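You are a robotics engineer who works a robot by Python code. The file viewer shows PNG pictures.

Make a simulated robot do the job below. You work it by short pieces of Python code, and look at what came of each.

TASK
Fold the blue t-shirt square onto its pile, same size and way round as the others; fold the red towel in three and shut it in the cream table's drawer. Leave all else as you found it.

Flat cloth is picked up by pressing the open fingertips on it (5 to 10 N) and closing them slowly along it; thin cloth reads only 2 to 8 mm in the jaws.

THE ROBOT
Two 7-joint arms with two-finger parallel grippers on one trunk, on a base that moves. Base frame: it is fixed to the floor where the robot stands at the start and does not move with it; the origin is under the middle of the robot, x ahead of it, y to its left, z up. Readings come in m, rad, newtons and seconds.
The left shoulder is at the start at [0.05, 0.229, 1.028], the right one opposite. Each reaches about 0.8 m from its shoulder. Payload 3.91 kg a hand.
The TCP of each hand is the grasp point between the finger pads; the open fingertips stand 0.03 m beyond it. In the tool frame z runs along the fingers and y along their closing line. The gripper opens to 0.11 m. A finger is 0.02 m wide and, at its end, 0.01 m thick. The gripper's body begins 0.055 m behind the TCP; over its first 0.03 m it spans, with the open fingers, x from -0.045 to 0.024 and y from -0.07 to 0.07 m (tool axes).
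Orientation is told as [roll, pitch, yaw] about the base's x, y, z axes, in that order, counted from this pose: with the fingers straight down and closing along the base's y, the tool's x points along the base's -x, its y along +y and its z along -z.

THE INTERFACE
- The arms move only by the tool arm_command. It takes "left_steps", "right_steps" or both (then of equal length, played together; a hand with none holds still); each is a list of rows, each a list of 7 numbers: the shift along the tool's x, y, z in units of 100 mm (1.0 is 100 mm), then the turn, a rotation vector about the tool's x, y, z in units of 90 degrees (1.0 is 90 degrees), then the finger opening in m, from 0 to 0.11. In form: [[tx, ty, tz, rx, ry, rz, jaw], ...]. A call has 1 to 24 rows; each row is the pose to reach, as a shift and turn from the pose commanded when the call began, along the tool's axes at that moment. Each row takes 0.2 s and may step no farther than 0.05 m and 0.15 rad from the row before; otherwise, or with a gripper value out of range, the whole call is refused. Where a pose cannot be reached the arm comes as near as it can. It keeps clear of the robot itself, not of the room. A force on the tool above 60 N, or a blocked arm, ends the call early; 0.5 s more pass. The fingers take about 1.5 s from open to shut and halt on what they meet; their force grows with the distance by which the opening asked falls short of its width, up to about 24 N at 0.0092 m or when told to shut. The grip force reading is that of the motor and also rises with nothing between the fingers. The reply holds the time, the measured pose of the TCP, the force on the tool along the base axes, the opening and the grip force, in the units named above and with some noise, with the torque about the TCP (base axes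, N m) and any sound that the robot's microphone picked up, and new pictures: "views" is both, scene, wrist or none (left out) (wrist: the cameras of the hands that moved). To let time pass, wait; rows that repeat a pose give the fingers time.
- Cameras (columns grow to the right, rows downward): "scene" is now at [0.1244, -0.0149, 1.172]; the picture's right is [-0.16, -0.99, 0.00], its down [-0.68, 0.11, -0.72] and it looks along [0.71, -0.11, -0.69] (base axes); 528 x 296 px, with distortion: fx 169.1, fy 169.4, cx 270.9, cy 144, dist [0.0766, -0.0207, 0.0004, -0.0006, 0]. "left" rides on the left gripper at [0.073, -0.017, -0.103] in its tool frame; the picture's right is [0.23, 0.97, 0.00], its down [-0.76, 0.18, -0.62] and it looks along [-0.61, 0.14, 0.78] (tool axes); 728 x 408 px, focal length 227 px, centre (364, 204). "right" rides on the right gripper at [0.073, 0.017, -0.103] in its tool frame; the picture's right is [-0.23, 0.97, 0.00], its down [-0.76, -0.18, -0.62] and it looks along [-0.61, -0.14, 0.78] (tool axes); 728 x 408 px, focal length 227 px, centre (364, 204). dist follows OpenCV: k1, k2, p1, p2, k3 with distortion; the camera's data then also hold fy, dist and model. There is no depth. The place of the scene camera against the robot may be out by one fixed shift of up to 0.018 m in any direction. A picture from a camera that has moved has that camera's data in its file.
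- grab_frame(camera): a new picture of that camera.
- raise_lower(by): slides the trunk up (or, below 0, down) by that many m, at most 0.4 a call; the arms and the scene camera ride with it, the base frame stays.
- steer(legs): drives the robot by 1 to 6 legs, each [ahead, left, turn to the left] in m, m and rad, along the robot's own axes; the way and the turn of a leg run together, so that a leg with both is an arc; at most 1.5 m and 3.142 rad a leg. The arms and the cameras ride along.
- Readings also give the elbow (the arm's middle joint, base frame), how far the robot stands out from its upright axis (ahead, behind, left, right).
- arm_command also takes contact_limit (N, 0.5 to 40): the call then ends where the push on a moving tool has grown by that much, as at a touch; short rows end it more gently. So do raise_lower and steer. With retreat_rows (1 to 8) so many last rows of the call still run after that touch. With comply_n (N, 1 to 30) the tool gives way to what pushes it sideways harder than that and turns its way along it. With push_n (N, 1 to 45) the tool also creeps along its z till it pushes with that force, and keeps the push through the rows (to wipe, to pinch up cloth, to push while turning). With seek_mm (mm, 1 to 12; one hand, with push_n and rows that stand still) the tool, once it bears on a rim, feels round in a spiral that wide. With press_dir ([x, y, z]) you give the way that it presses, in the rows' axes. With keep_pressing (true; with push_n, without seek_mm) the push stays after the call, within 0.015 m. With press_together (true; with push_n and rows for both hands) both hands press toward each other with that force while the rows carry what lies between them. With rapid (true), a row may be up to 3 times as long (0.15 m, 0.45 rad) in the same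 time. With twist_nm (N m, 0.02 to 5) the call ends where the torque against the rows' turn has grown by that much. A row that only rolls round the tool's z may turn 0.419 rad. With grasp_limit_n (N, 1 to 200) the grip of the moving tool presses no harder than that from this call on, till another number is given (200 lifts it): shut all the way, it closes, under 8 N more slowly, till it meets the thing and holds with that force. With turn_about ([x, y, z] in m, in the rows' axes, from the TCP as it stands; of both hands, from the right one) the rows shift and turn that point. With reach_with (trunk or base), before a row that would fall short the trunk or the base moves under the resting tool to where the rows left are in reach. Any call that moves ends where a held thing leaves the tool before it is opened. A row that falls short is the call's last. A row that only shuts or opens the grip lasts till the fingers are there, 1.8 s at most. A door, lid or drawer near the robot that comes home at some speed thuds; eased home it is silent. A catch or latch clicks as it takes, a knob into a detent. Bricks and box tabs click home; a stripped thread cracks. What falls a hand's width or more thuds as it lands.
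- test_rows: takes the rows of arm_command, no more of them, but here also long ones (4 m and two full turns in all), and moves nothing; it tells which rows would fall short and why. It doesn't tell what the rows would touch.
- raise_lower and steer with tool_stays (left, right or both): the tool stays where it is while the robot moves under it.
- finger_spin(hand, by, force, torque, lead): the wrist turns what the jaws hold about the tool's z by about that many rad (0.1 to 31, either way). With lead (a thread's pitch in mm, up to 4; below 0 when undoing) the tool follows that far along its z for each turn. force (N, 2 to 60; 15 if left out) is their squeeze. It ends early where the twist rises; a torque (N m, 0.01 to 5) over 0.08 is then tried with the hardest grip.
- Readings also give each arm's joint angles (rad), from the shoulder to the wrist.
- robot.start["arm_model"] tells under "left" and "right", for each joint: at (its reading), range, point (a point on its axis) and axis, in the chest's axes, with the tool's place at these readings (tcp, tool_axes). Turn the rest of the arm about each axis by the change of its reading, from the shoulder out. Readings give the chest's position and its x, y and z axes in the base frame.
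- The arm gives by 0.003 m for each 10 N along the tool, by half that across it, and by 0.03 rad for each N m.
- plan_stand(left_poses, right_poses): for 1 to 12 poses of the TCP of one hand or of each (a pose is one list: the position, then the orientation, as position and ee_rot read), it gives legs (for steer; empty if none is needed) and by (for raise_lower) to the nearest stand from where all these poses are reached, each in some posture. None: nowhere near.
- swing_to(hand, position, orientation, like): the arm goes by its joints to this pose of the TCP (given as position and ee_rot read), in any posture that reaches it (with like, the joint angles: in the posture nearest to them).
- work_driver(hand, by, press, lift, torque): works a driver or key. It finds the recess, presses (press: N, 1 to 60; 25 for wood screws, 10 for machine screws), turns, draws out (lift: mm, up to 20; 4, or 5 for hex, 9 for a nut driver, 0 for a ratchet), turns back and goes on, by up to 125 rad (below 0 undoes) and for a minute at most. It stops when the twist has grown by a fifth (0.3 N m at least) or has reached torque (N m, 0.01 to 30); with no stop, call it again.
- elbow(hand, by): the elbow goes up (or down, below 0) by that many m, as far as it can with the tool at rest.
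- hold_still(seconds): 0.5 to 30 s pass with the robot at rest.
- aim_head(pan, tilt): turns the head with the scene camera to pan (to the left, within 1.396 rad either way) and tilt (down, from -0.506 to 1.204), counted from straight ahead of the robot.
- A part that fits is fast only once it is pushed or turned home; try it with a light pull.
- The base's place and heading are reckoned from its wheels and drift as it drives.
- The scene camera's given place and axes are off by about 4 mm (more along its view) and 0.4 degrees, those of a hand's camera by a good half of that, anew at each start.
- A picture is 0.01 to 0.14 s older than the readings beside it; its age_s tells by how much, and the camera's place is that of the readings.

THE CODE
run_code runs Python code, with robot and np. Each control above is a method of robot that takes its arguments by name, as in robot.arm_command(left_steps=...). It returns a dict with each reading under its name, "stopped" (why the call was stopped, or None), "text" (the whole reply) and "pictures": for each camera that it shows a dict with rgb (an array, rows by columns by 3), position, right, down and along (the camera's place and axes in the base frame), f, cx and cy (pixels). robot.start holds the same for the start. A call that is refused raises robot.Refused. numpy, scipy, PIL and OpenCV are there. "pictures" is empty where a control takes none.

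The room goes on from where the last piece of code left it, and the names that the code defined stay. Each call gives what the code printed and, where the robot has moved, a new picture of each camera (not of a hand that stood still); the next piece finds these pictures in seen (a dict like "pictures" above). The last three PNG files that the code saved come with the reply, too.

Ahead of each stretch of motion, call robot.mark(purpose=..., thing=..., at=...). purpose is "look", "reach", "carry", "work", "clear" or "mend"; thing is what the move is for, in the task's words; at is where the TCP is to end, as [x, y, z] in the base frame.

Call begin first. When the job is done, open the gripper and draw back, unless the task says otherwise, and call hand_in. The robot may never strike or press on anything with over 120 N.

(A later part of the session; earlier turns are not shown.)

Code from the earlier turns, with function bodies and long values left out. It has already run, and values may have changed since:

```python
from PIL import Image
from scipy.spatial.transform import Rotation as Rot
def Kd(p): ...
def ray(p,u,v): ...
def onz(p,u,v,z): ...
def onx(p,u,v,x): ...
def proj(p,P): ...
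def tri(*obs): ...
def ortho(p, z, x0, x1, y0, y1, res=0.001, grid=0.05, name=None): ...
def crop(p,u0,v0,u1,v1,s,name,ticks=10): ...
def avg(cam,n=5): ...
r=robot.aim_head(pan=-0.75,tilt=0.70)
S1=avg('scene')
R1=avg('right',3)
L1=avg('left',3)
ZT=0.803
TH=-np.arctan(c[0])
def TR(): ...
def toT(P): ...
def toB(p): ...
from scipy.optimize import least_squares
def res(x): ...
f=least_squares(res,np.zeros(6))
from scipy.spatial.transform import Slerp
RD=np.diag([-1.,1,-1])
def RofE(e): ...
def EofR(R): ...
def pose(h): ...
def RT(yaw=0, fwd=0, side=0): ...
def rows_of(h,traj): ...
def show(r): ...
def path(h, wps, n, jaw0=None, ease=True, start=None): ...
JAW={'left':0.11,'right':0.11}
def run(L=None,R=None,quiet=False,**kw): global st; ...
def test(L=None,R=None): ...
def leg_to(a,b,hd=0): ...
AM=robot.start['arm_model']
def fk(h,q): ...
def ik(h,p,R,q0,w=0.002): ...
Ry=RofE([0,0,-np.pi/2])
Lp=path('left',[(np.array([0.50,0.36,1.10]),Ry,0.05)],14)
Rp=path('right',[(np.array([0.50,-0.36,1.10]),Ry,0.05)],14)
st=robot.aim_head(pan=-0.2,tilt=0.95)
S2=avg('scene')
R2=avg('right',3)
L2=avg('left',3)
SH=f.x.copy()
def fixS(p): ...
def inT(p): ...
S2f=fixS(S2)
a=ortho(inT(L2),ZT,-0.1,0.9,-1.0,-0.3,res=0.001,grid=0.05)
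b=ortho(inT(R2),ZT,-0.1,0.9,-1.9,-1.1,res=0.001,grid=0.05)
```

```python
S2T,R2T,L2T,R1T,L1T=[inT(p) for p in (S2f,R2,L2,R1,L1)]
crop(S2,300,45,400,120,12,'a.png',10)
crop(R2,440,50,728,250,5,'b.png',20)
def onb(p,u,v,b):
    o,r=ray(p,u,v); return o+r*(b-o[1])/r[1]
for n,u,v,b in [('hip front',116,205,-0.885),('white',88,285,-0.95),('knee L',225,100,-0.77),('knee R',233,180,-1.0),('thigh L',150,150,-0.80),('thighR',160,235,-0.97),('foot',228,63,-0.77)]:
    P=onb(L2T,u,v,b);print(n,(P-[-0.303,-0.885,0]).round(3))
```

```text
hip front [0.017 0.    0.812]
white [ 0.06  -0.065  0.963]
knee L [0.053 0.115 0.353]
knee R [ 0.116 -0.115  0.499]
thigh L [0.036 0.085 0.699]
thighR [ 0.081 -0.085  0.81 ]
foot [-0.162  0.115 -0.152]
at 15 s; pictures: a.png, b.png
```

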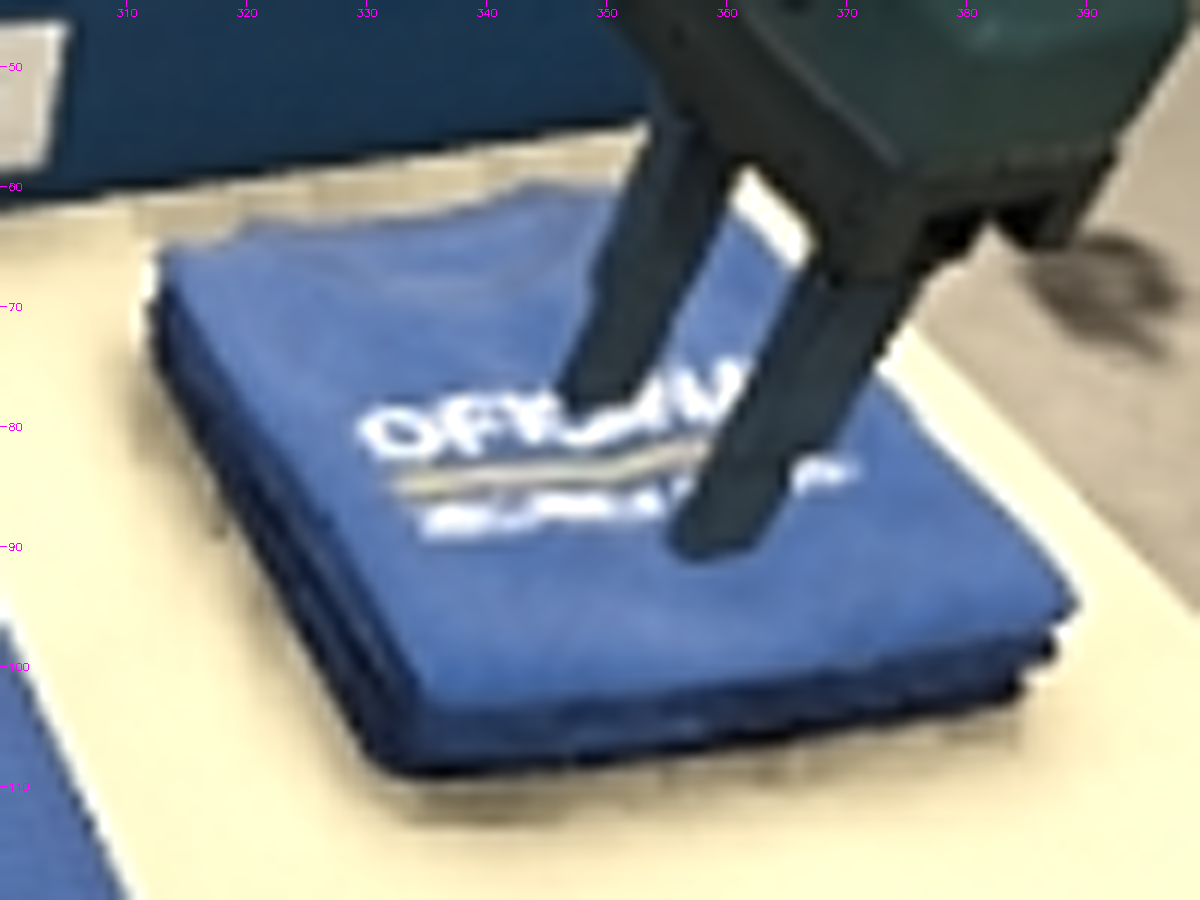

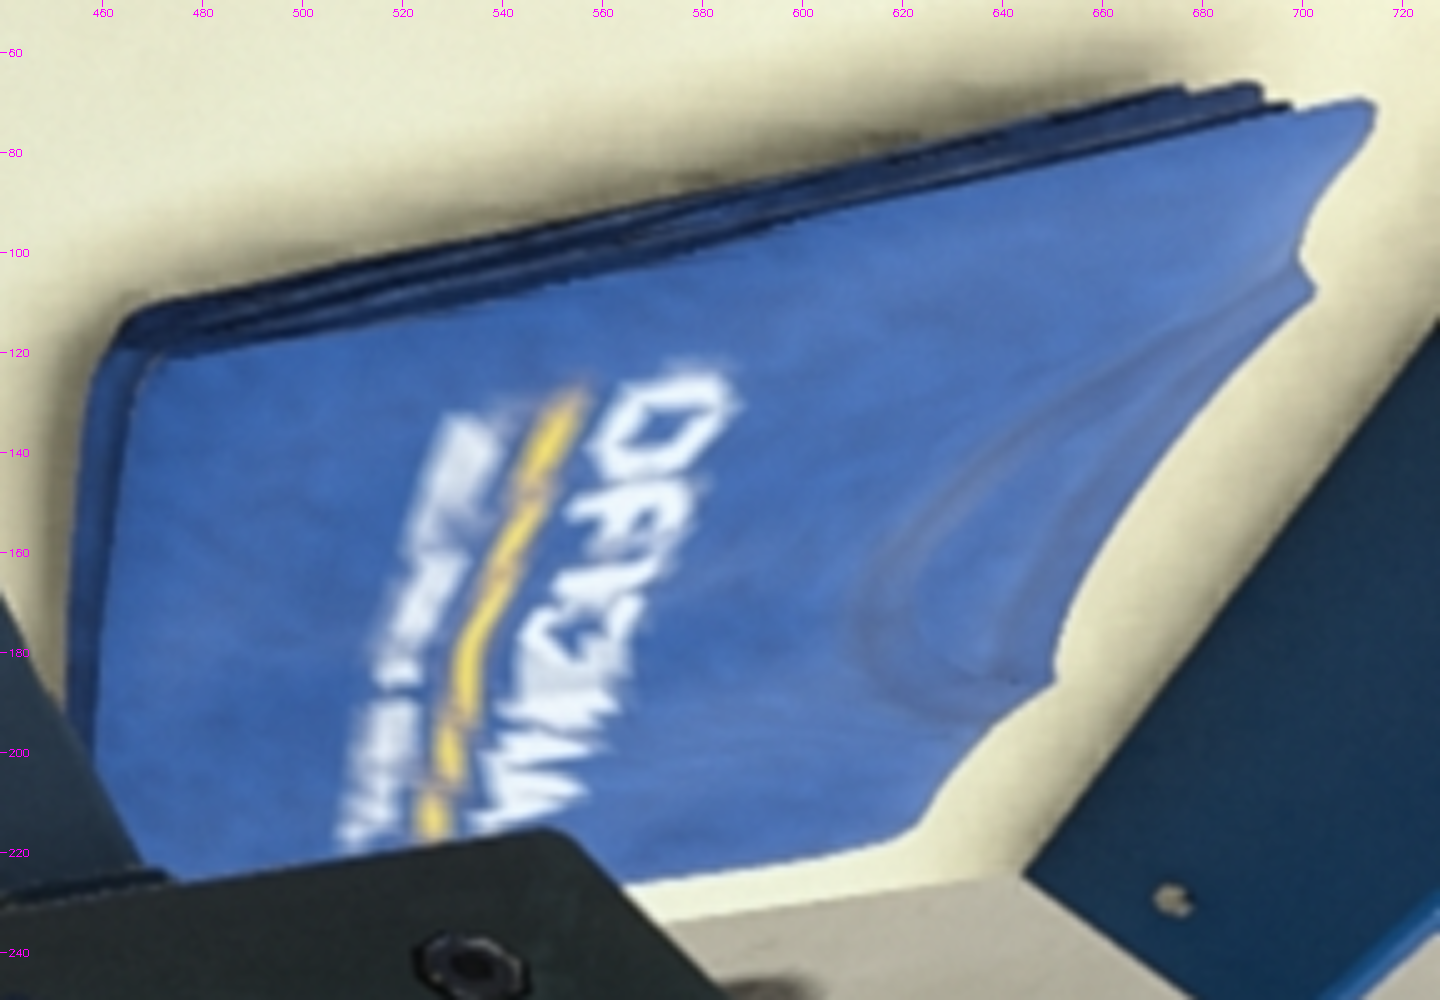

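```python
print('far left',tri((S2T,313,65.3),(R2T,713,70),(R1T,109,324)))
print('near left',tri((S2T,334.5,103),(R2T,469,122),(R1T,24,266)))
print('yellow',tri((S2T,332,85.3),(R2T,555,128),(R1T,48,293.5)))
print('neckR',tri((S2T,343,60),(R2T,651,185.5)))
for z in (0.835,0.845):
    print(z,[onz(R2T,u,v,z)[:2].round(3).tolist() for u,v in [(469,122),(713,70),(703,107),(651,185.5),(621,217),(565,226),(458,200),(555,128)]], onz(S2T,389,95,z).round(3))
print('bottom',[onz(S2T,u,v,ZT).round(3).tolist() for u,v in [(332,109),(385,102.5),(312,74)]])
# red cabinet
S1T=dict(S1)
q=dict(S1);q['position']=S1['position']+SH[:3];Rm=Rot.from_rotvec(SH[3]*q['right']+SH[4]*q['down']+SH[5]*q['along']).as_matrix()
for k in('right','down','along'):q[k]=Rm@S1[k]
S1T=inT(q)
print('cab floor',onz(S2T,460,158,0),onz(S2T,528,147,0),onz(S2T,421,117,0),onz(S1T,374,101,0),onz(S1T,427,123,0))
print('shelf',onz(R2T,185,218,0),onz(R2T,55,243,0),onz(R2T,217,252,0))
print('leg',onz(S2T,356,204,0))
```

```text
far left (array([ 0.64605736, -1.31850765,  0.85976066]), [0.0019, 0.0038, 0.003])
near left (array([ 0.34179534, -1.31932609,  0.85470343]), [0.0035, 0.0018, 0.0022])
yellow (array([ 0.46409681, -1.35683651,  0.8585879 ]), [0.0042, 0.0064, 0.0032])
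neckR (array([ 0.73630876, -1.55766801,  0.81102713]), [0.0008, 0.0008])
0.835 [[0.351, -1.328], [0.682, -1.327], [0.703, -1.383], [0.704, -1.533], [0.686, -1.613], [0.576, -1.616], [0.339, -1.488], [0.489, -1.369]] [ 0.353 -1.61   0.835]
0.845 [[0.347, -1.323], [0.669, -1.323], [0.689, -1.377], [0.691, -1.523], [0.673, -1.601], [0.566, -1.604], [0.335, -1.479], [0.482, -1.363]] [ 0.343 -1.598  0.845]
bottom [[0.35, -1.328, 0.803], [0.337, -1.599, 0.803], [0.651, -1.329, 0.803]]
cab floor [ 0.26099152 -2.75248813  0.        ] [ 2.39830110e-01 -3.46022305e+00  2.22044605e-16] [ 0.78009246 -2.77279586  0.        ] [ 1.12227272 -3.3642624   0.        ] [ 0.30653806 -3.39903522  0.        ]
shelf [-1.27673429 -1.95022039  0.        ] [-2.46568343 -1.95587353  0.        ] [-1.28342256 -2.33248497  0.        ]
leg [ 0.0514411  -1.64759177  0.        ]
at 15 s; pictures: none, as the robot has not moved
```

```python
def W(a,b,z,R,j): return (toB([a,b,z]),R,j)
Rv=RT(-90)
def chest(): 
    return np.array(st['chest position']),np.array(st['chest axes']).T
def chk(h,wps,q=None,dbase=(0,0,0)):
    c,Rc=chest();c=c+TR()@np.array(dbase);q=np.array(st[h+'_joint angles']) if q is None else q
    for p,R,j in wps:
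        q,e=ik(h,Rc.T@(p-c),Rc.T@R,q);el=fk(h,q)[2][3]
        print(h[0],toT(p).round(3),'err %.4f'%e,q.round(2),'elbow',el.round(2))
    return q
for h,b,da in(('left',-0.55,0),('right',-1.177,0.008)):
    q=chk(h,[W(0.243+da,b,0.835,Rv,0),W(0.2,b,1.1,Rv,0),W(0.05,b,1.27,RT(-90,20),0),W(-0.05,b,1.30,RT(-90,20),0),W(-0.04,b,1.12,RT(-90,10),0),W(0.15,b,1.0,RT(-90,10),0)])
    chk(h,[W(0.25,b,1.0,RT(-90,10),0),W(0.45,b,0.84,RT(-90,35),0)],q,(0.1,0,0))
Lp=path('left',[W(0.243,-0.55,0.87,Rv,0.045),W(0.243,-0.55,0.848,Rv,0.045)],10)
Rp=path('right',[W(0.251,-1.177,0.87,Rv,0.045),W(0.251,-1.177,0.848,Rv,0.045)],10)
test(Lp,Rp)
```

```text
l [ 0.243 -0.55   0.835] err 0.0000 [ 1.03  0.63 -1.36  0.92  1.29 -1.21 -1.28] elbow [ 0.28  0.4  -0.13]
l [ 0.2  -0.55  1.1 ] err 0.0000 [ 1.38  0.95 -1.22  1.53  1.45 -1.76 -1.02] elbow [ 0.24  0.47 -0.03]
l [ 0.05 -0.55  1.27] err 0.0000 [ 1.64  1.36 -0.95  2.18  1.73 -1.89 -0.74] elbow [0.13 0.53 0.02]
l [-0.05 -0.55  1.3 ] err 0.0005 [ 2.48  1.53 -1.5   2.35  2.06 -1.99 -0.65] elbow [0.07 0.54 0.03]
l [-0.04 -0.55  1.12] err 0.0158 [ 2.13  1.72 -1.9   2.49  1.61 -1.66 -0.79] elbow [ 0.03  0.54 -0.02]
l [ 0.15 -0.55  1.  ] err 0.0000 [ 1.71  1.15 -2.    1.87  1.41 -1.13 -0.81] elbow [0.19 0.5  0.01]
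l [ 0.25 -0.55  1.  ] err 0.0000 [ 1.71  1.15 -2.    1.87  1.41 -1.13 -0.81] elbow [0.19 0.5  0.01]
l [ 0.45 -0.55  0.84] err 0.0001 [ 1.21  0.56 -1.94  0.82  1.33 -0.39 -0.98] elbow [ 0.3   0.38 -0.1 ]
r [ 0.251 -1.177  0.835] err 0.0000 [ 1.02  0.56 -1.35  0.93 -1.9   1.23 -1.2 ] elbow [ 0.29 -0.38 -0.14]
r [ 0.2   -1.177  1.1  ] err 0.0000 [ 1.37  0.89 -1.21  1.58 -1.7   1.77 -0.92] elbow [ 0.26 -0.46 -0.04]
r [ 0.05  -1.177  1.27 ] err 0.0000 [ 1.65  1.24 -0.93  2.22 -1.4   1.93 -0.58] elbow [ 0.16 -0.52  0.02]
r [-0.05  -1.177  1.3  ] err 0.0001 [ 2.06  1.39 -1.04  2.39 -1.03  1.99 -0.44] elbow [ 0.11 -0.53  0.04]
r [-0.04  -1.177  1.12 ] err 0.0310 [ 1.65  1.55 -1.44  2.49 -1.49  1.61 -0.62] elbow [ 0.08 -0.54  0.  ]
r [ 0.15  -1.177  1.   ] err 0.0000 [ 1.39  1.11 -1.61  1.91 -1.85  1.29 -0.72] elbow [ 0.2  -0.5  -0.03]
r [ 0.25  -1.177  1.   ] err 0.0000 [ 1.39  1.11 -1.61  1.91 -1.85  1.29 -0.72] elbow [ 0.2  -0.5  -0.03]
r [ 0.45  -1.177  0.84 ] err 0.0001 [ 1.1   0.55 -1.66  0.89 -2.12  0.53 -0.86] elbow [ 0.29 -0.37 -0.13]
every row is in reach
at 15 s; pictures: scene
```

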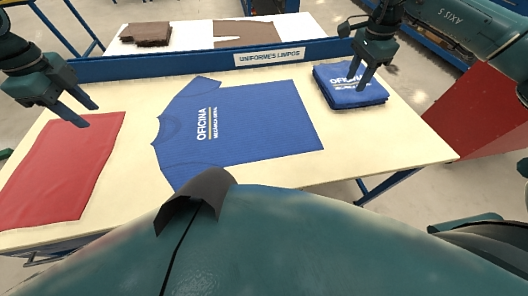

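```python
robot.mark(purpose="reach",thing="blue t-shirt",at=toB([0.251,-1.177,0.835]).round(3).tolist())
run(Lp,Rp)
L3=inT(avg('left',2));R3=inT(avg('right',2))
def tips(h,p,img=None):
    P,R=pose(h);w=st[h+'_gripper_width'];o=[]
    for s in(1,-1): o.append(toT(P+R@np.array([0,s*w/2,0.03])))
    return o
a=ortho(L3,ZT,0.1,0.4,-0.7,-0.45,res=0.0004,grid=0.025)
b=ortho(R3,ZT,0.1,0.4,-1.33,-1.08,res=0.0004,grid=0.025)
Image.fromarray(np.hstack([a,b])).save('a.png')
```

```text
t 17.0 stop None
 l T[ 0.2431 -0.5502  0.8477] e[  0.   0. -90.] F[-0.1, 0.4, -0.2] w0.0469 g0.1 q[ 1.03  0.65 -1.35  0.96  1.28 -1.24 -1.26]
 r T[ 0.2511 -1.1771  0.8482] e[  0.1   0.2 -90. ] F[0.0, 0.5, 0.0] w0.0467 g0.0 q[ 1.04  0.59 -1.34  0.97 -1.89  1.26 -1.18]
 base T[-0.303 -0.885] hd 0.0 chest z 1.268
 left joints allow a turn about the tool's z of: [1.745, -4.363] | right joints allow a turn about the tool's z of: [4.363, -1.745]
at 17 s; pictures: scene, right, left, a.png
```

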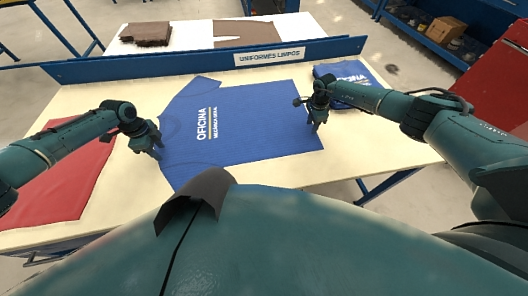

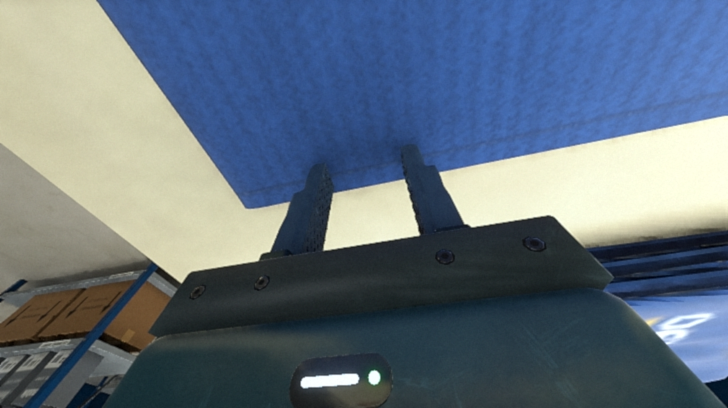

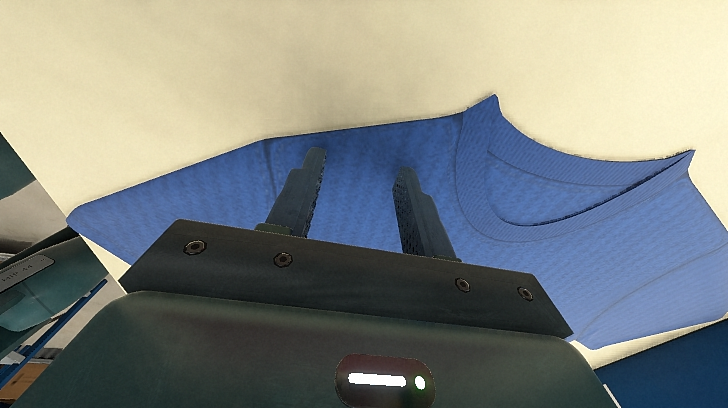

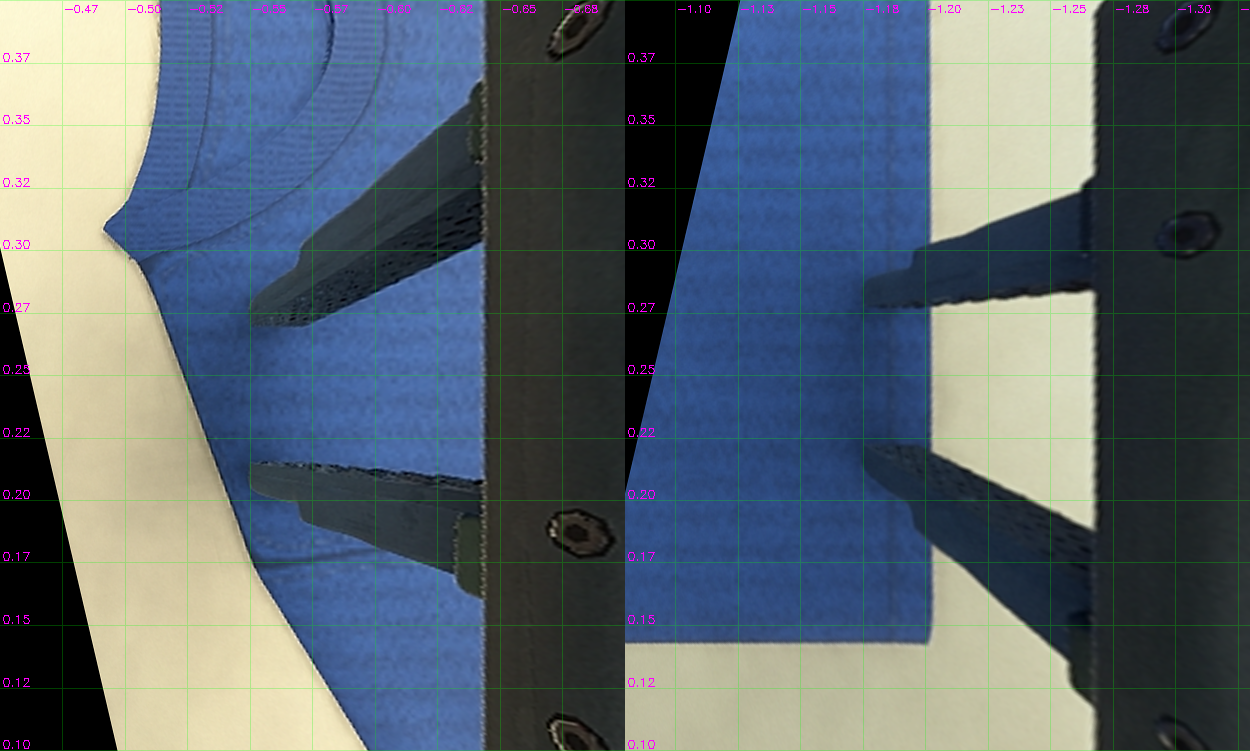

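```python
def pinch(hs,n_hold=5,n_close=9,push=7,j0=None,**kw):
    global st
    a={}
    for h in hs:
        j=JAW[h] if j0 is None else j0
        a[h+'_steps']=[[0,0,0,0,0,0,j]]*n_hold+[[0,0,0,0,0,0,float(x)] for x in np.linspace(j,0,n_close+1)[1:]]+[[0,0,0,0,0,0,0.0]]*2
        JAW[h]=0.0
    st=robot.arm_command(**a,push_n=push,**kw);show(st)
robot.mark(purpose="work",thing="blue t-shirt",at=toB([0.251,-1.177,0.833]).round(3).tolist())
pinch(['left','right'],n_hold=6)
```

```text
t 31.8 stop None
 l T[ 0.2446 -0.5506  0.8335] e[  0.1  -0.1 -90.1] F[-0.9, -0.9, 6.8] w0.0058 g4.3 q[ 1.02  0.61 -1.34  0.9   1.27 -1.22 -1.29]
 r T[ 0.2518 -1.1758  0.8324] e[  0.5   0.2 -89.9] F[1.4, 0.7, 6.7] w0.0049 g15.9 q[ 1.02  0.56 -1.35  0.92 -1.9   1.22 -1.21]
 base T[-0.303 -0.885] hd 0.0 chest z 1.267
 left joints allow a turn about the tool's z of: [1.745, -4.363] | right joints allow a turn about the tool's z of: [4.363, -1.745]
at 32 s; pictures: scene, right, left
```

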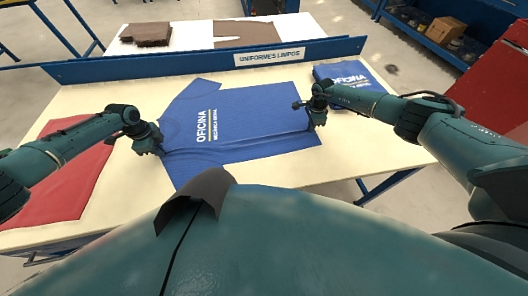

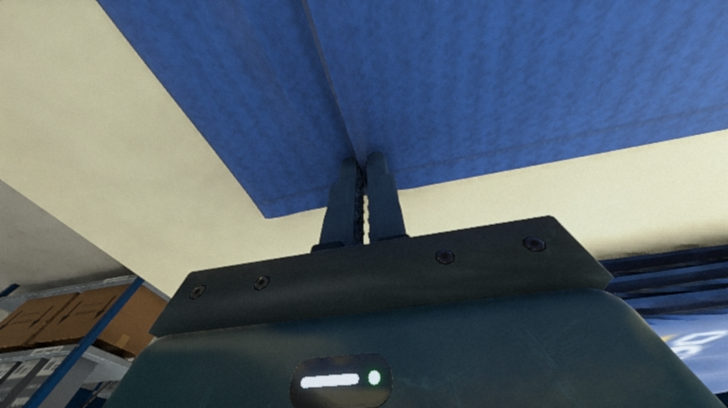

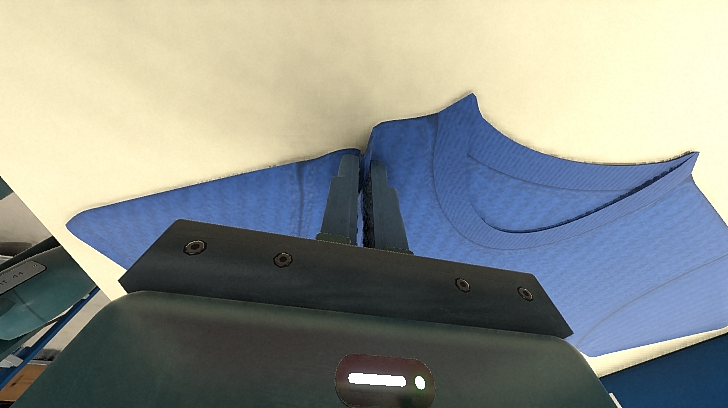

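```python
robot.mark(purpose="work",thing="blue t-shirt",at=toB([0.07,-1.177,1.36]).round(3).tolist())
def both(wps,n,bl,br,dar=0.008,j=0.0):
    L=path('left',[W(a,bl,z,R,j) for a,z,R in wps],n);Rr=path('right',[W(a+dar,br,z,R,j) for a,z,R in wps],n);return L,Rr
BL,BR=-0.549,-1.178
Lp,Rp=both([(0.243,0.90,Rv),(0.22,1.10,RT(-90,5)),(0.15,1.28,RT(-90,20)),(0.07,1.35,RT(-90,30))],22,BL,BR)
test(Lp,Rp)
run(Lp,Rp)
```

```text
every row is in reach
t 36.8 stop None
 l T[ 0.0699 -0.55    1.3453] e[ 29.8   0.1 -89.9] F[-0.7, -1.7, -0.3] w0.0054 g3.4 q[ 1.82  1.25 -0.93  2.05  1.68 -1.95 -0.77]
 r T[ 0.0824 -1.177   1.3477] e[ 29.3   0.  -90. ] F[0.9, 1.4, -0.5] w0.0048 g14.6 q[ 1.96  1.15 -1.1   2.05 -1.44  1.92 -0.66]
 base T[-0.303 -0.885] hd 0.0 chest z 1.268
 left joints allow a turn about the tool's z of: [2.094, -3.665] | right joints allow a turn about the tool's z of: [3.665, -2.269]
at 37 s; pictures: scene, right, left
```

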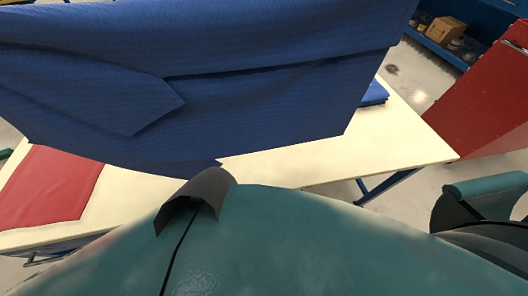

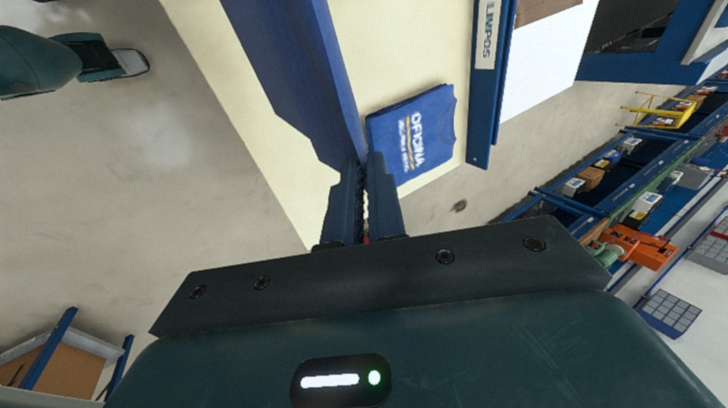

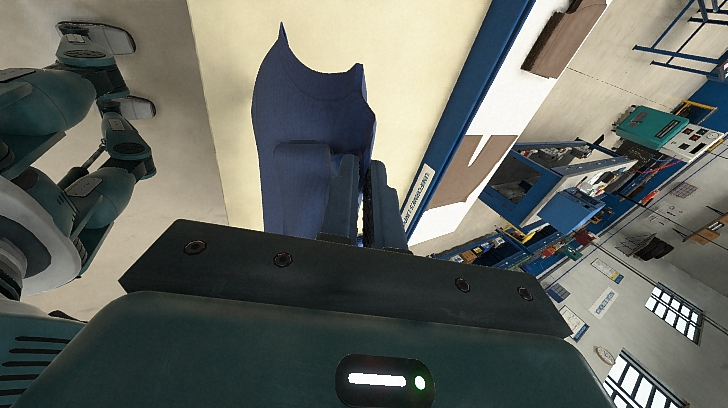

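```python
robot.mark(purpose="work",thing="blue t-shirt",at=toB([-0.05,-1.177,1.0]).round(3).tolist())
st=robot.steer(legs=[[-0.13,0,0]]);show(st)
bl=toT(st['left_position'])[1];br=toT(st['right_position'])[1]
Lp,Rp=both([(-0.055,1.2,RT(-90,20)),(-0.04,1.0,RT(-90,5))],14,BL,BR)
test(Lp,Rp)
run(Lp,Rp)
```

```text
t 39.4 stop None
 l T[-0.0617 -0.5503  1.3457] e[ 29.8   0.1 -89.8] F[-0.6, -1.5, -0.4] w0.0054 g3.5 q[ 1.83  1.24 -0.93  2.05  1.68 -1.96 -0.77]
 r T[-0.0481 -1.1774  1.3475] e[ 29.3   0.  -89.9] F[0.3, 1.0, -0.7] w0.0048 g15.2 q[ 1.96  1.15 -1.1   2.05 -1.44  1.92 -0.66]
 base T[-0.437 -0.884] hd 0.5 chest z 1.268
every row is in reach
t 43.9 stop None
 l T[-0.0401 -0.5496  1.0008] e[  5.3   0.  -89.9] F[-0.4, -1.0, -0.6] w0.0054 g2.8 q[ 1.19  1.29 -1.4   2.03  1.32 -1.38 -0.82]
 r T[-0.032  -1.1791  0.9996] e[  5.    0.1 -89.8] F[0.5, 0.8, -0.4] w0.0044 g14.8 q[ 1.3   1.19 -1.52  2.05 -1.82  1.38 -0.7 ]
 base T[-0.437 -0.884] hd 0.5 chest z 1.268
 left joints allow a turn about the tool's z of: [2.094, -3.84] | right joints allow a turn about the tool's z of: [3.665, -2.269]
at 44 s; pictures: scene, right, left
```

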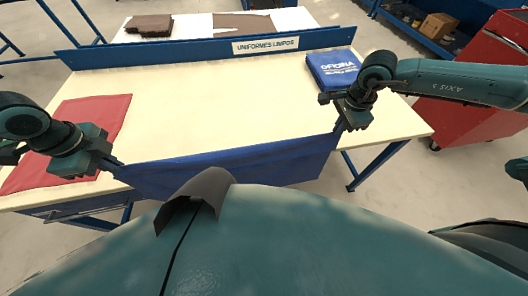

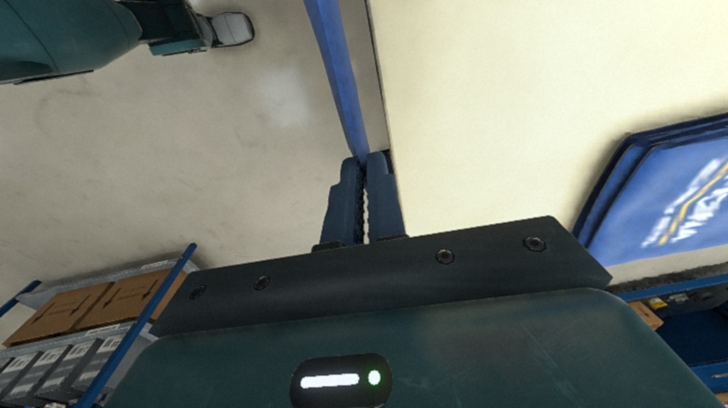

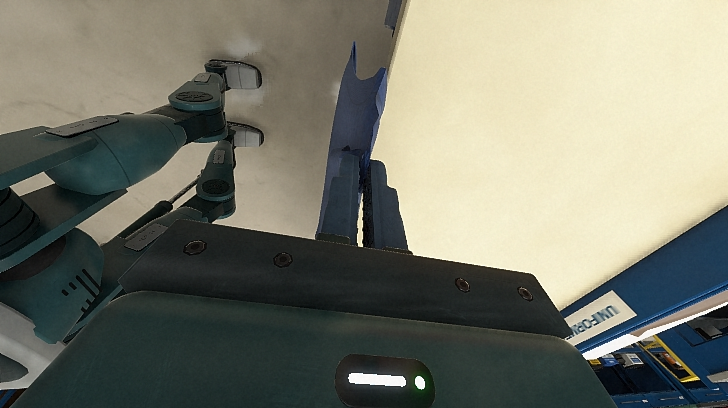

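```python
robot.mark(purpose="work",thing="blue t-shirt",at=toB([0.443,-1.178,0.845]).round(3).tolist())
st=robot.steer(legs=[leg_to(-0.195,-0.875)]);show(st)
Lp,Rp=both([(0.30,0.935,RT(-90,10)),(0.39,0.868,RT(-90,17)),(0.435,0.846,RT(-90,20))],14,BL,BR)
test(Lp,Rp)
```

```text
t 46.3 stop None
 l T[ 0.2063 -0.5435  1.0006] e[  5.3  -0.1 -90. ] F[-0.6, -0.9, -0.7] w0.0054 g3.2 q[ 1.19  1.29 -1.4   2.03  1.32 -1.38 -0.82]
 r T[ 0.2122 -1.1732  0.9999] e[  5.    0.1 -89.9] F[0.1, 1.6, -0.4] w0.0044 g14.6 q[ 1.3   1.19 -1.52  2.05 -1.82  1.38 -0.7 ]
 base T[-0.192 -0.881] hd 0.2 chest z 1.268
every row is in reach
at 47 s; pictures: scene, right, left
```

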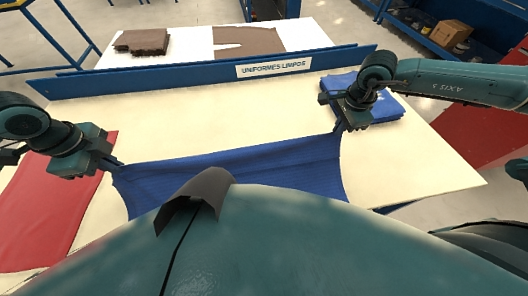

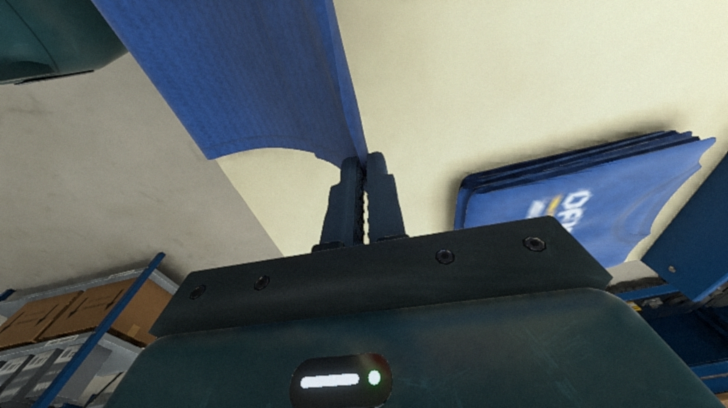

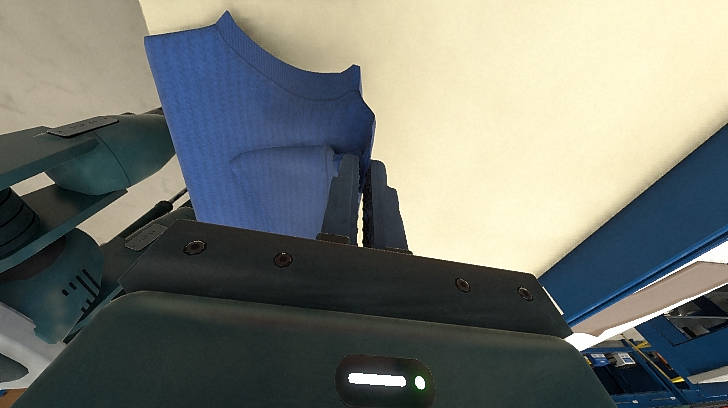

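```python
run(Lp,Rp)
L4=inT(avg('left',2));R4=inT(avg('right',2))
a=ortho(L4,ZT,-0.05,0.6,-0.9,-0.4,res=0.0007,grid=0.05)
b=ortho(R4,ZT,-0.05,0.6,-1.4,-0.95,res=0.0007,grid=0.05)
Image.fromarray(np.hstack([a,b])).save('a.png')
```

```text
t 52.1 stop None
 l T[ 0.4344 -0.5488  0.8451] e[ 19.9   0.2 -90.2] F[-0.6, -0.9, 0.4] w0.0054 g3.0 q[ 1.05  0.57 -1.39  0.82  1.2  -0.87 -1.26]
 r T[ 0.4426 -1.1779  0.8462] e[ 19.9  -0.2 -89.8] F[0.1, 0.7, -0.3] w0.0046 g14.9 q[ 1.1   0.52 -1.49  0.8  -1.9   0.85 -1.19]
 base T[-0.191 -0.881] hd 0.2 chest z 1.269
 left joints allow a turn about the tool's z of: [1.745, -4.363] | right joints allow a turn about the tool's z of: [4.363, -1.745]
at 52 s; pictures: scene, right, left, a.png
```

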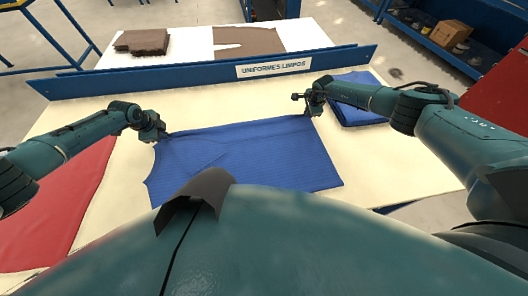

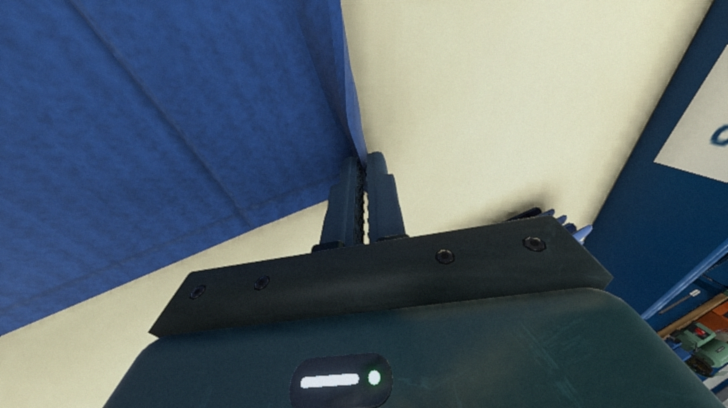

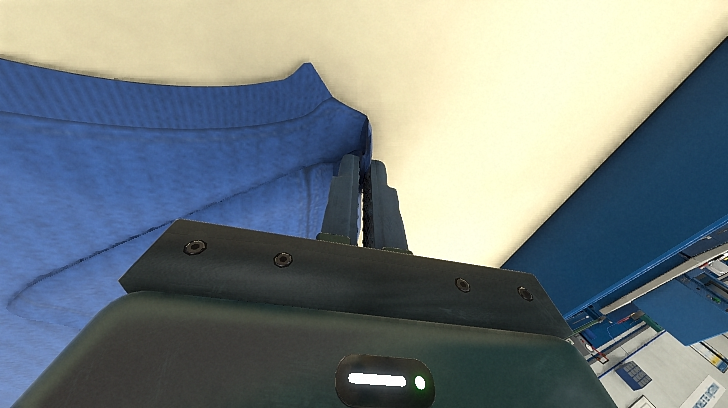

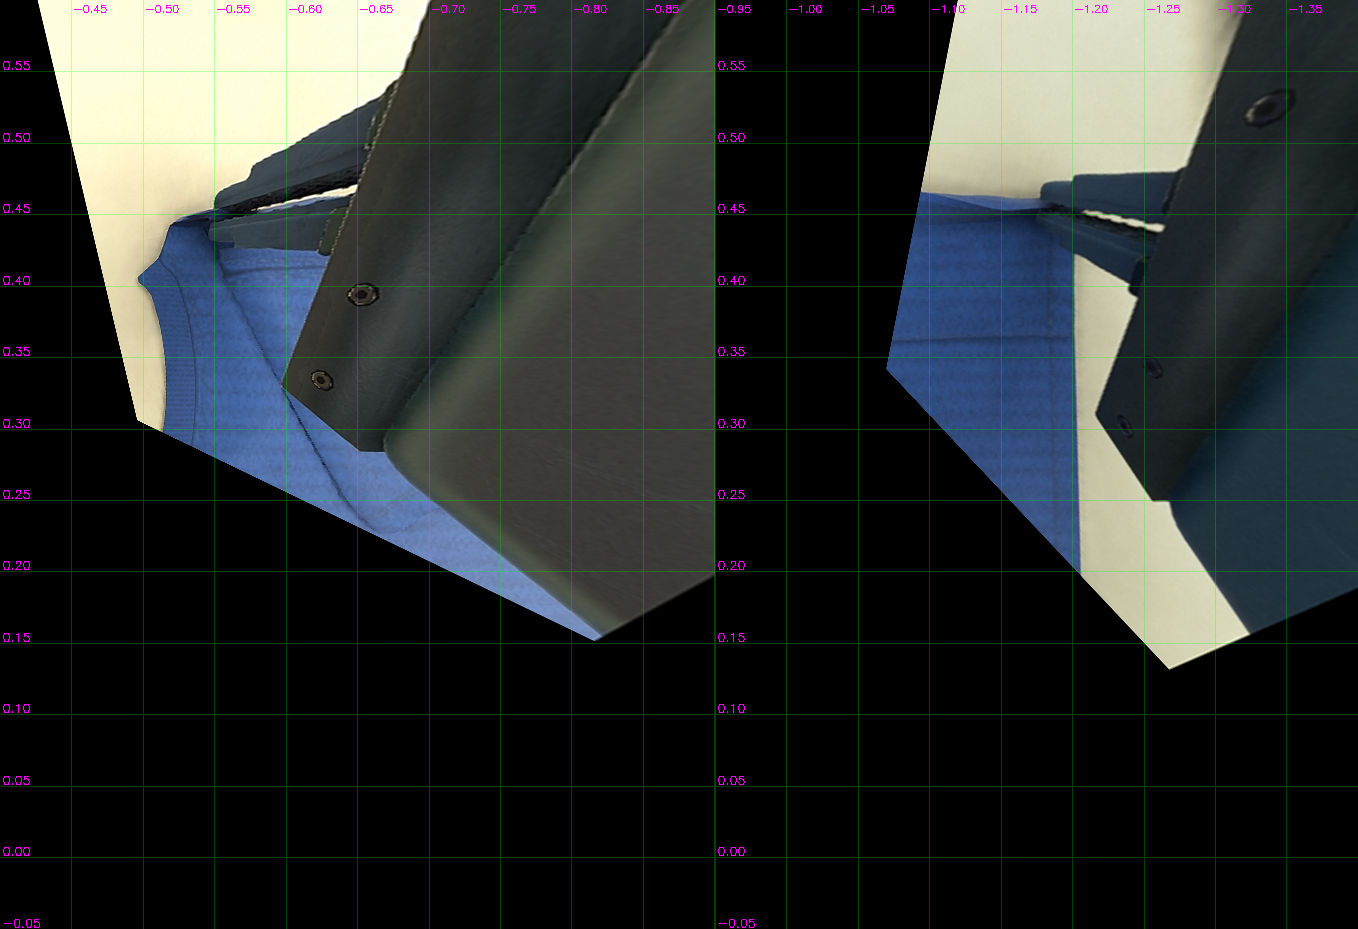

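```python
robot.mark(purpose="clear",thing="blue t-shirt",at=toB([0.465,-1.178,0.90]).round(3).tolist())
def seg(h,wps): return [(toB(p),R,j) for p,R,j in wps]
R20=RT(-90,20)
Lp=seg('left',[((0.438,BL,0.846),R20,0.015),((0.446,BL,0.847),R20,0.03),((0.453,BL,0.848),R20,0.04),((0.458,BL,0.849),R20,0.04),((0.464,BL,0.853),R20,0.04),((0.468,BL,0.87),R20,0.04),((0.465,BL,0.895),R20,0.04)])
Rp=[(p+TR()@[0.008,BR-BL,0],R,j) for p,R,j in Lp]
run(Lp,Rp)
robot.mark(purpose="reach",thing="blue t-shirt",at=toB([0.15,-1.15,1.03]).round(3).tolist())
Lp=path('left',[W(0.36,-0.55,0.99,RT(-90,10),0.04),W(0.15,-0.56,1.03,Rv,0.04)],12)
Rp=path('right',[W(0.36,-1.17,0.99,RT(-90,10),0.04),W(0.15,-1.14,1.03,Rv,0.04)],12)
run(Lp,Rp)
L5=inT(avg('left',2));R5=inT(avg('right',2));S5=inT(fixS(avg('scene')))
a=ortho(L5,ZT+.002,-0.05,0.55,-0.95,-0.4,res=0.0007,grid=0.05)
b=ortho(R5,ZT+.002,-0.05,0.55,-1.35,-0.95,res=0.0007,grid=0.05)
Image.fromarray(np.hstack([a,b])).save('a.png')
ortho(S5,ZT+.002,-0.05,0.55,-1.35,-0.4,res=0.0007,grid=0.05,name='b.png');
```

```text
t 54.2 stop None
 l T[ 0.4643 -0.5488  0.8957] e[ 19.9   0.2 -89.7] F[-0.6, -0.5, -0.2] w0.0399 g0.1 q[ 1.14  0.52 -1.35  0.74  1.23 -0.96 -1.32]
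 r T[ 0.473  -1.1781  0.8952] e[ 20.    0.2 -90.4] F[0.3, -0.2, -0.4] w0.0398 g0.1 q[ 1.19  0.47 -1.46  0.7  -1.85  0.94 -1.27]
 base T[-0.191 -0.881] hd 0.2 chest z 1.269
 left joints allow a turn about the tool's z of: [1.571, -4.363] | right joints allow a turn about the tool's z of: [4.363, -1.745]
t 57.2 stop None
 l T[ 0.1504 -0.5588  1.029 ] e[  0.1  -0.3 -89.9] F[0.0, 0.1, -0.3] w0.0399 g0.1 q[ 1.2   1.37 -1.35  2.22  1.43 -1.5  -0.73]
 r T[ 0.1496 -1.1409  1.0289] e[  0.1   0.1 -89.8] F[0.2, 0.3, 0.0] w0.0398 g0.1 q[ 1.32  1.22 -1.48  2.26 -1.73  1.51 -0.53]
 base T[-0.191 -0.881] hd 0.2 chest z 1.268
 left joints allow a turn about the tool's z of: [2.269, -3.665] | right joints allow a turn about the tool's z of: [3.491, -2.443]
at 57 s; pictures: scene, right, left, a.png, b.png
```

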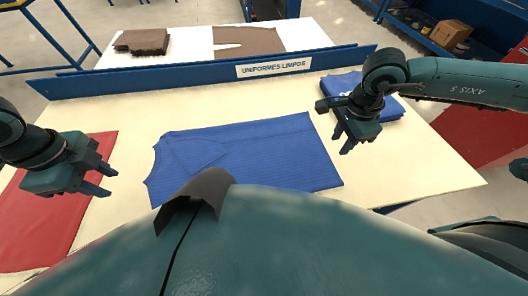

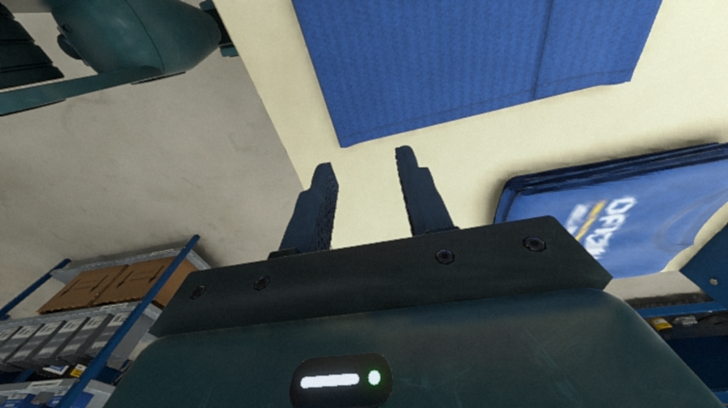

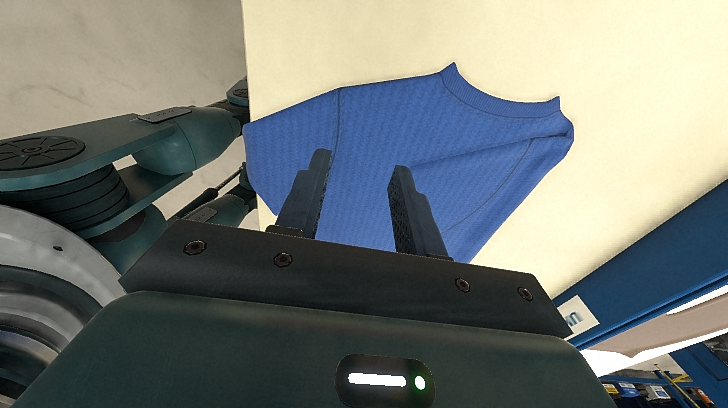

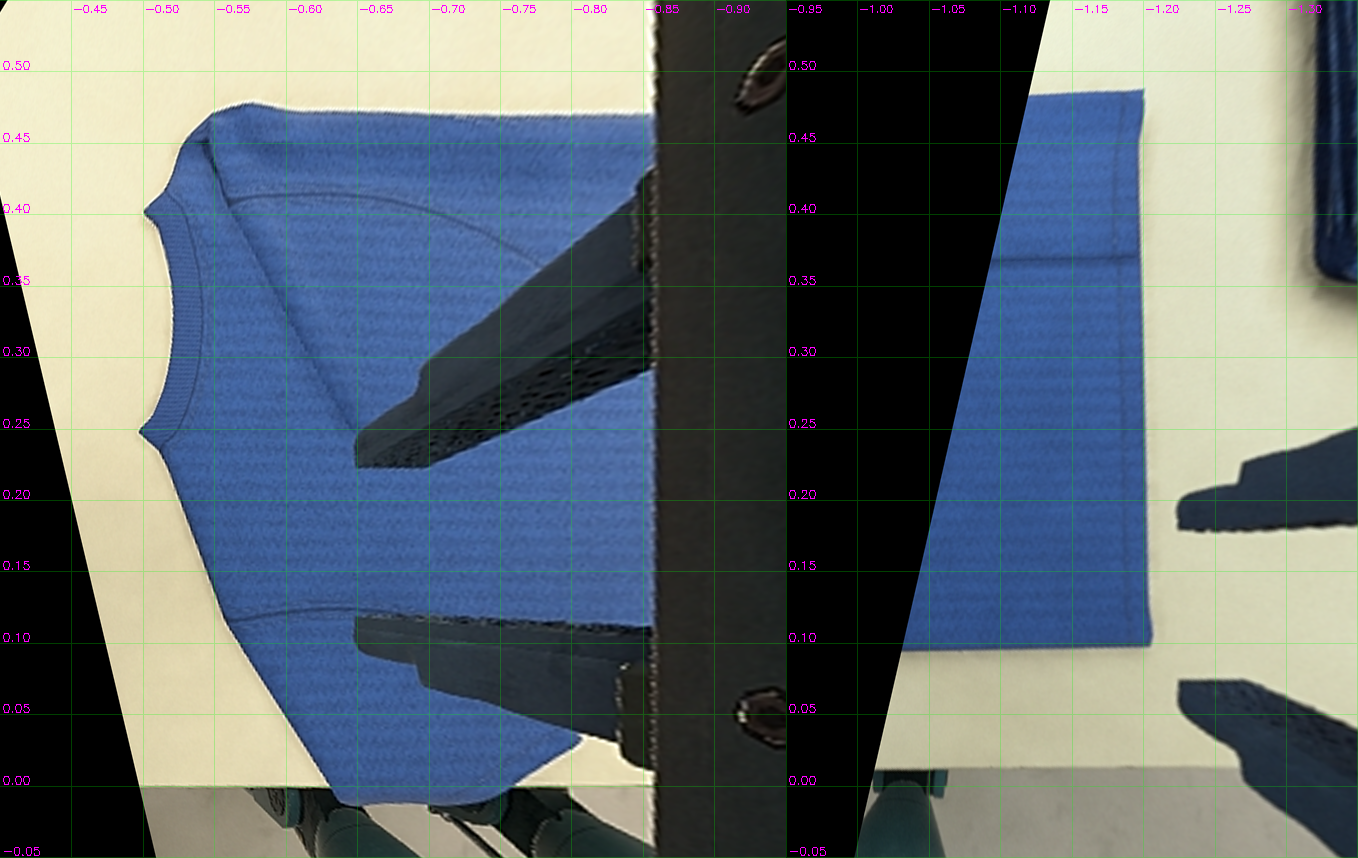

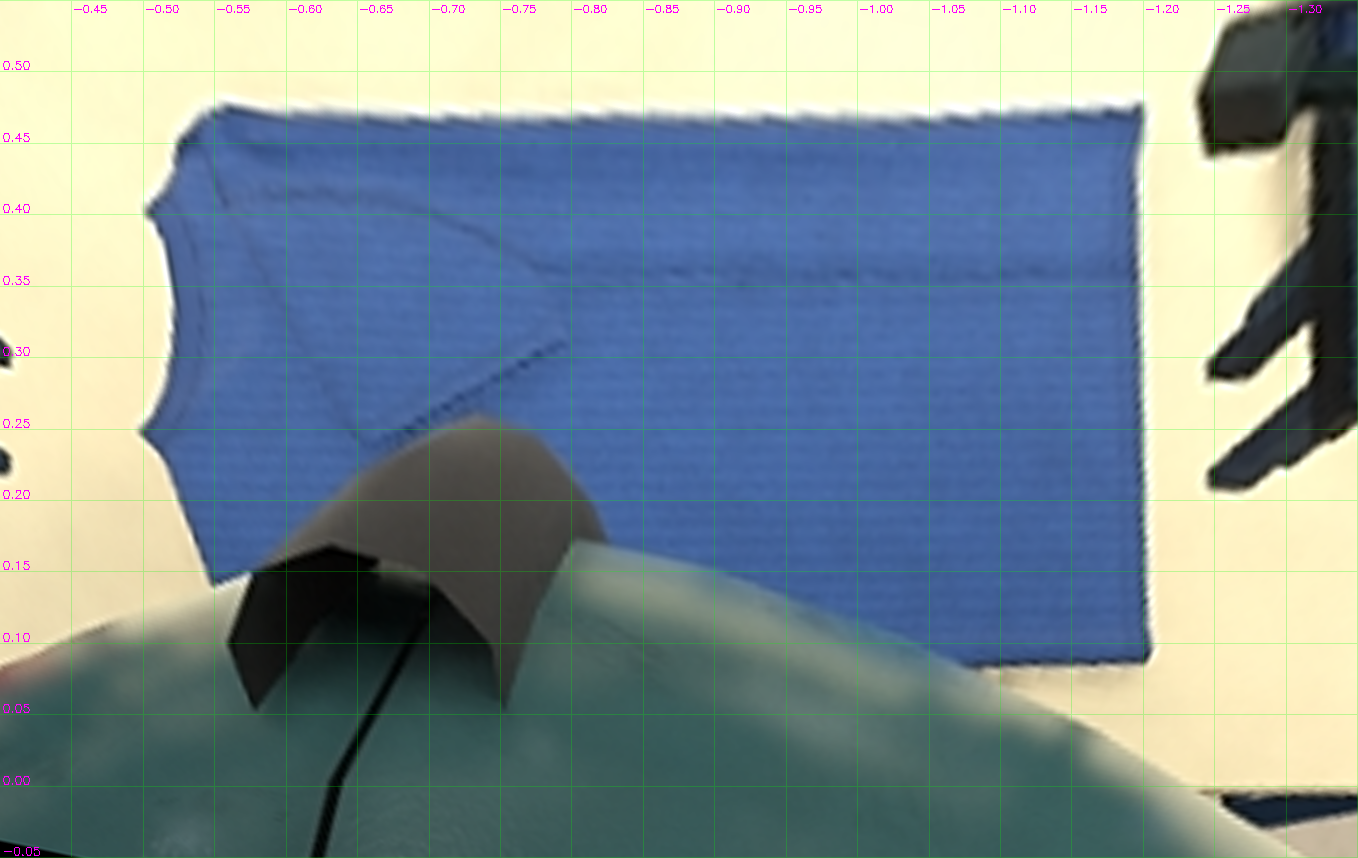

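```python
def pinch(hs,n_hold=3,push=7,mid=(0.024,0.014),**kw):
    global st
    a={}
    for h in hs:
        j=JAW[h]
        js=[j]*n_hold+list(np.linspace(j,0.014,5)[1:])+[0.0,0.0]
        a[h+'_steps']=[[0,0,0,0,0,0,float(x)] for x in js]
        JAW[h]=0.0
    st=robot.arm_command(**a,push_n=push,**kw);show(st)
robot.mark(purpose="reach",thing="blue t-shirt",at=toB([0.126,-1.182,0.835]).round(3).tolist())
Lp=path('left',[W(0.05,-0.64,0.89,Rv,0.036),W(0.04,-0.645,0.841,Rv,0.036)],10)
Rp=path('right',[W(0.128,-1.178,0.89,Rv,0.036),W(0.126,-1.182,0.840,Rv,0.036)],10)
test(Lp,Rp)
run(Lp,Rp)
```

```text
every row is in reach
t 59.8 stop None
 l T[ 0.0389 -0.6449  0.8403] e[  0.1  -0.2 -90.4] F[0.3, 0.3, -0.1] w0.0369 g0.1 q[ 0.78  1.11 -1.72  2.26  0.7  -1.19 -0.23]
 r T[ 0.1257 -1.1828  0.8406] e[  0.    0.  -90.1] F[0.2, 0.0, -0.3] w0.0367 g0.0 q[ 0.98  1.18 -1.73  2.   -2.13  1.05 -0.58]
 base T[-0.191 -0.881] hd 0.2 chest z 1.268
 left joints allow a turn about the tool's z of: [3.142, -4.538] | right joints allow a turn about the tool's z of: [3.665, -2.443]
at 60 s; pictures: scene, right, left
```

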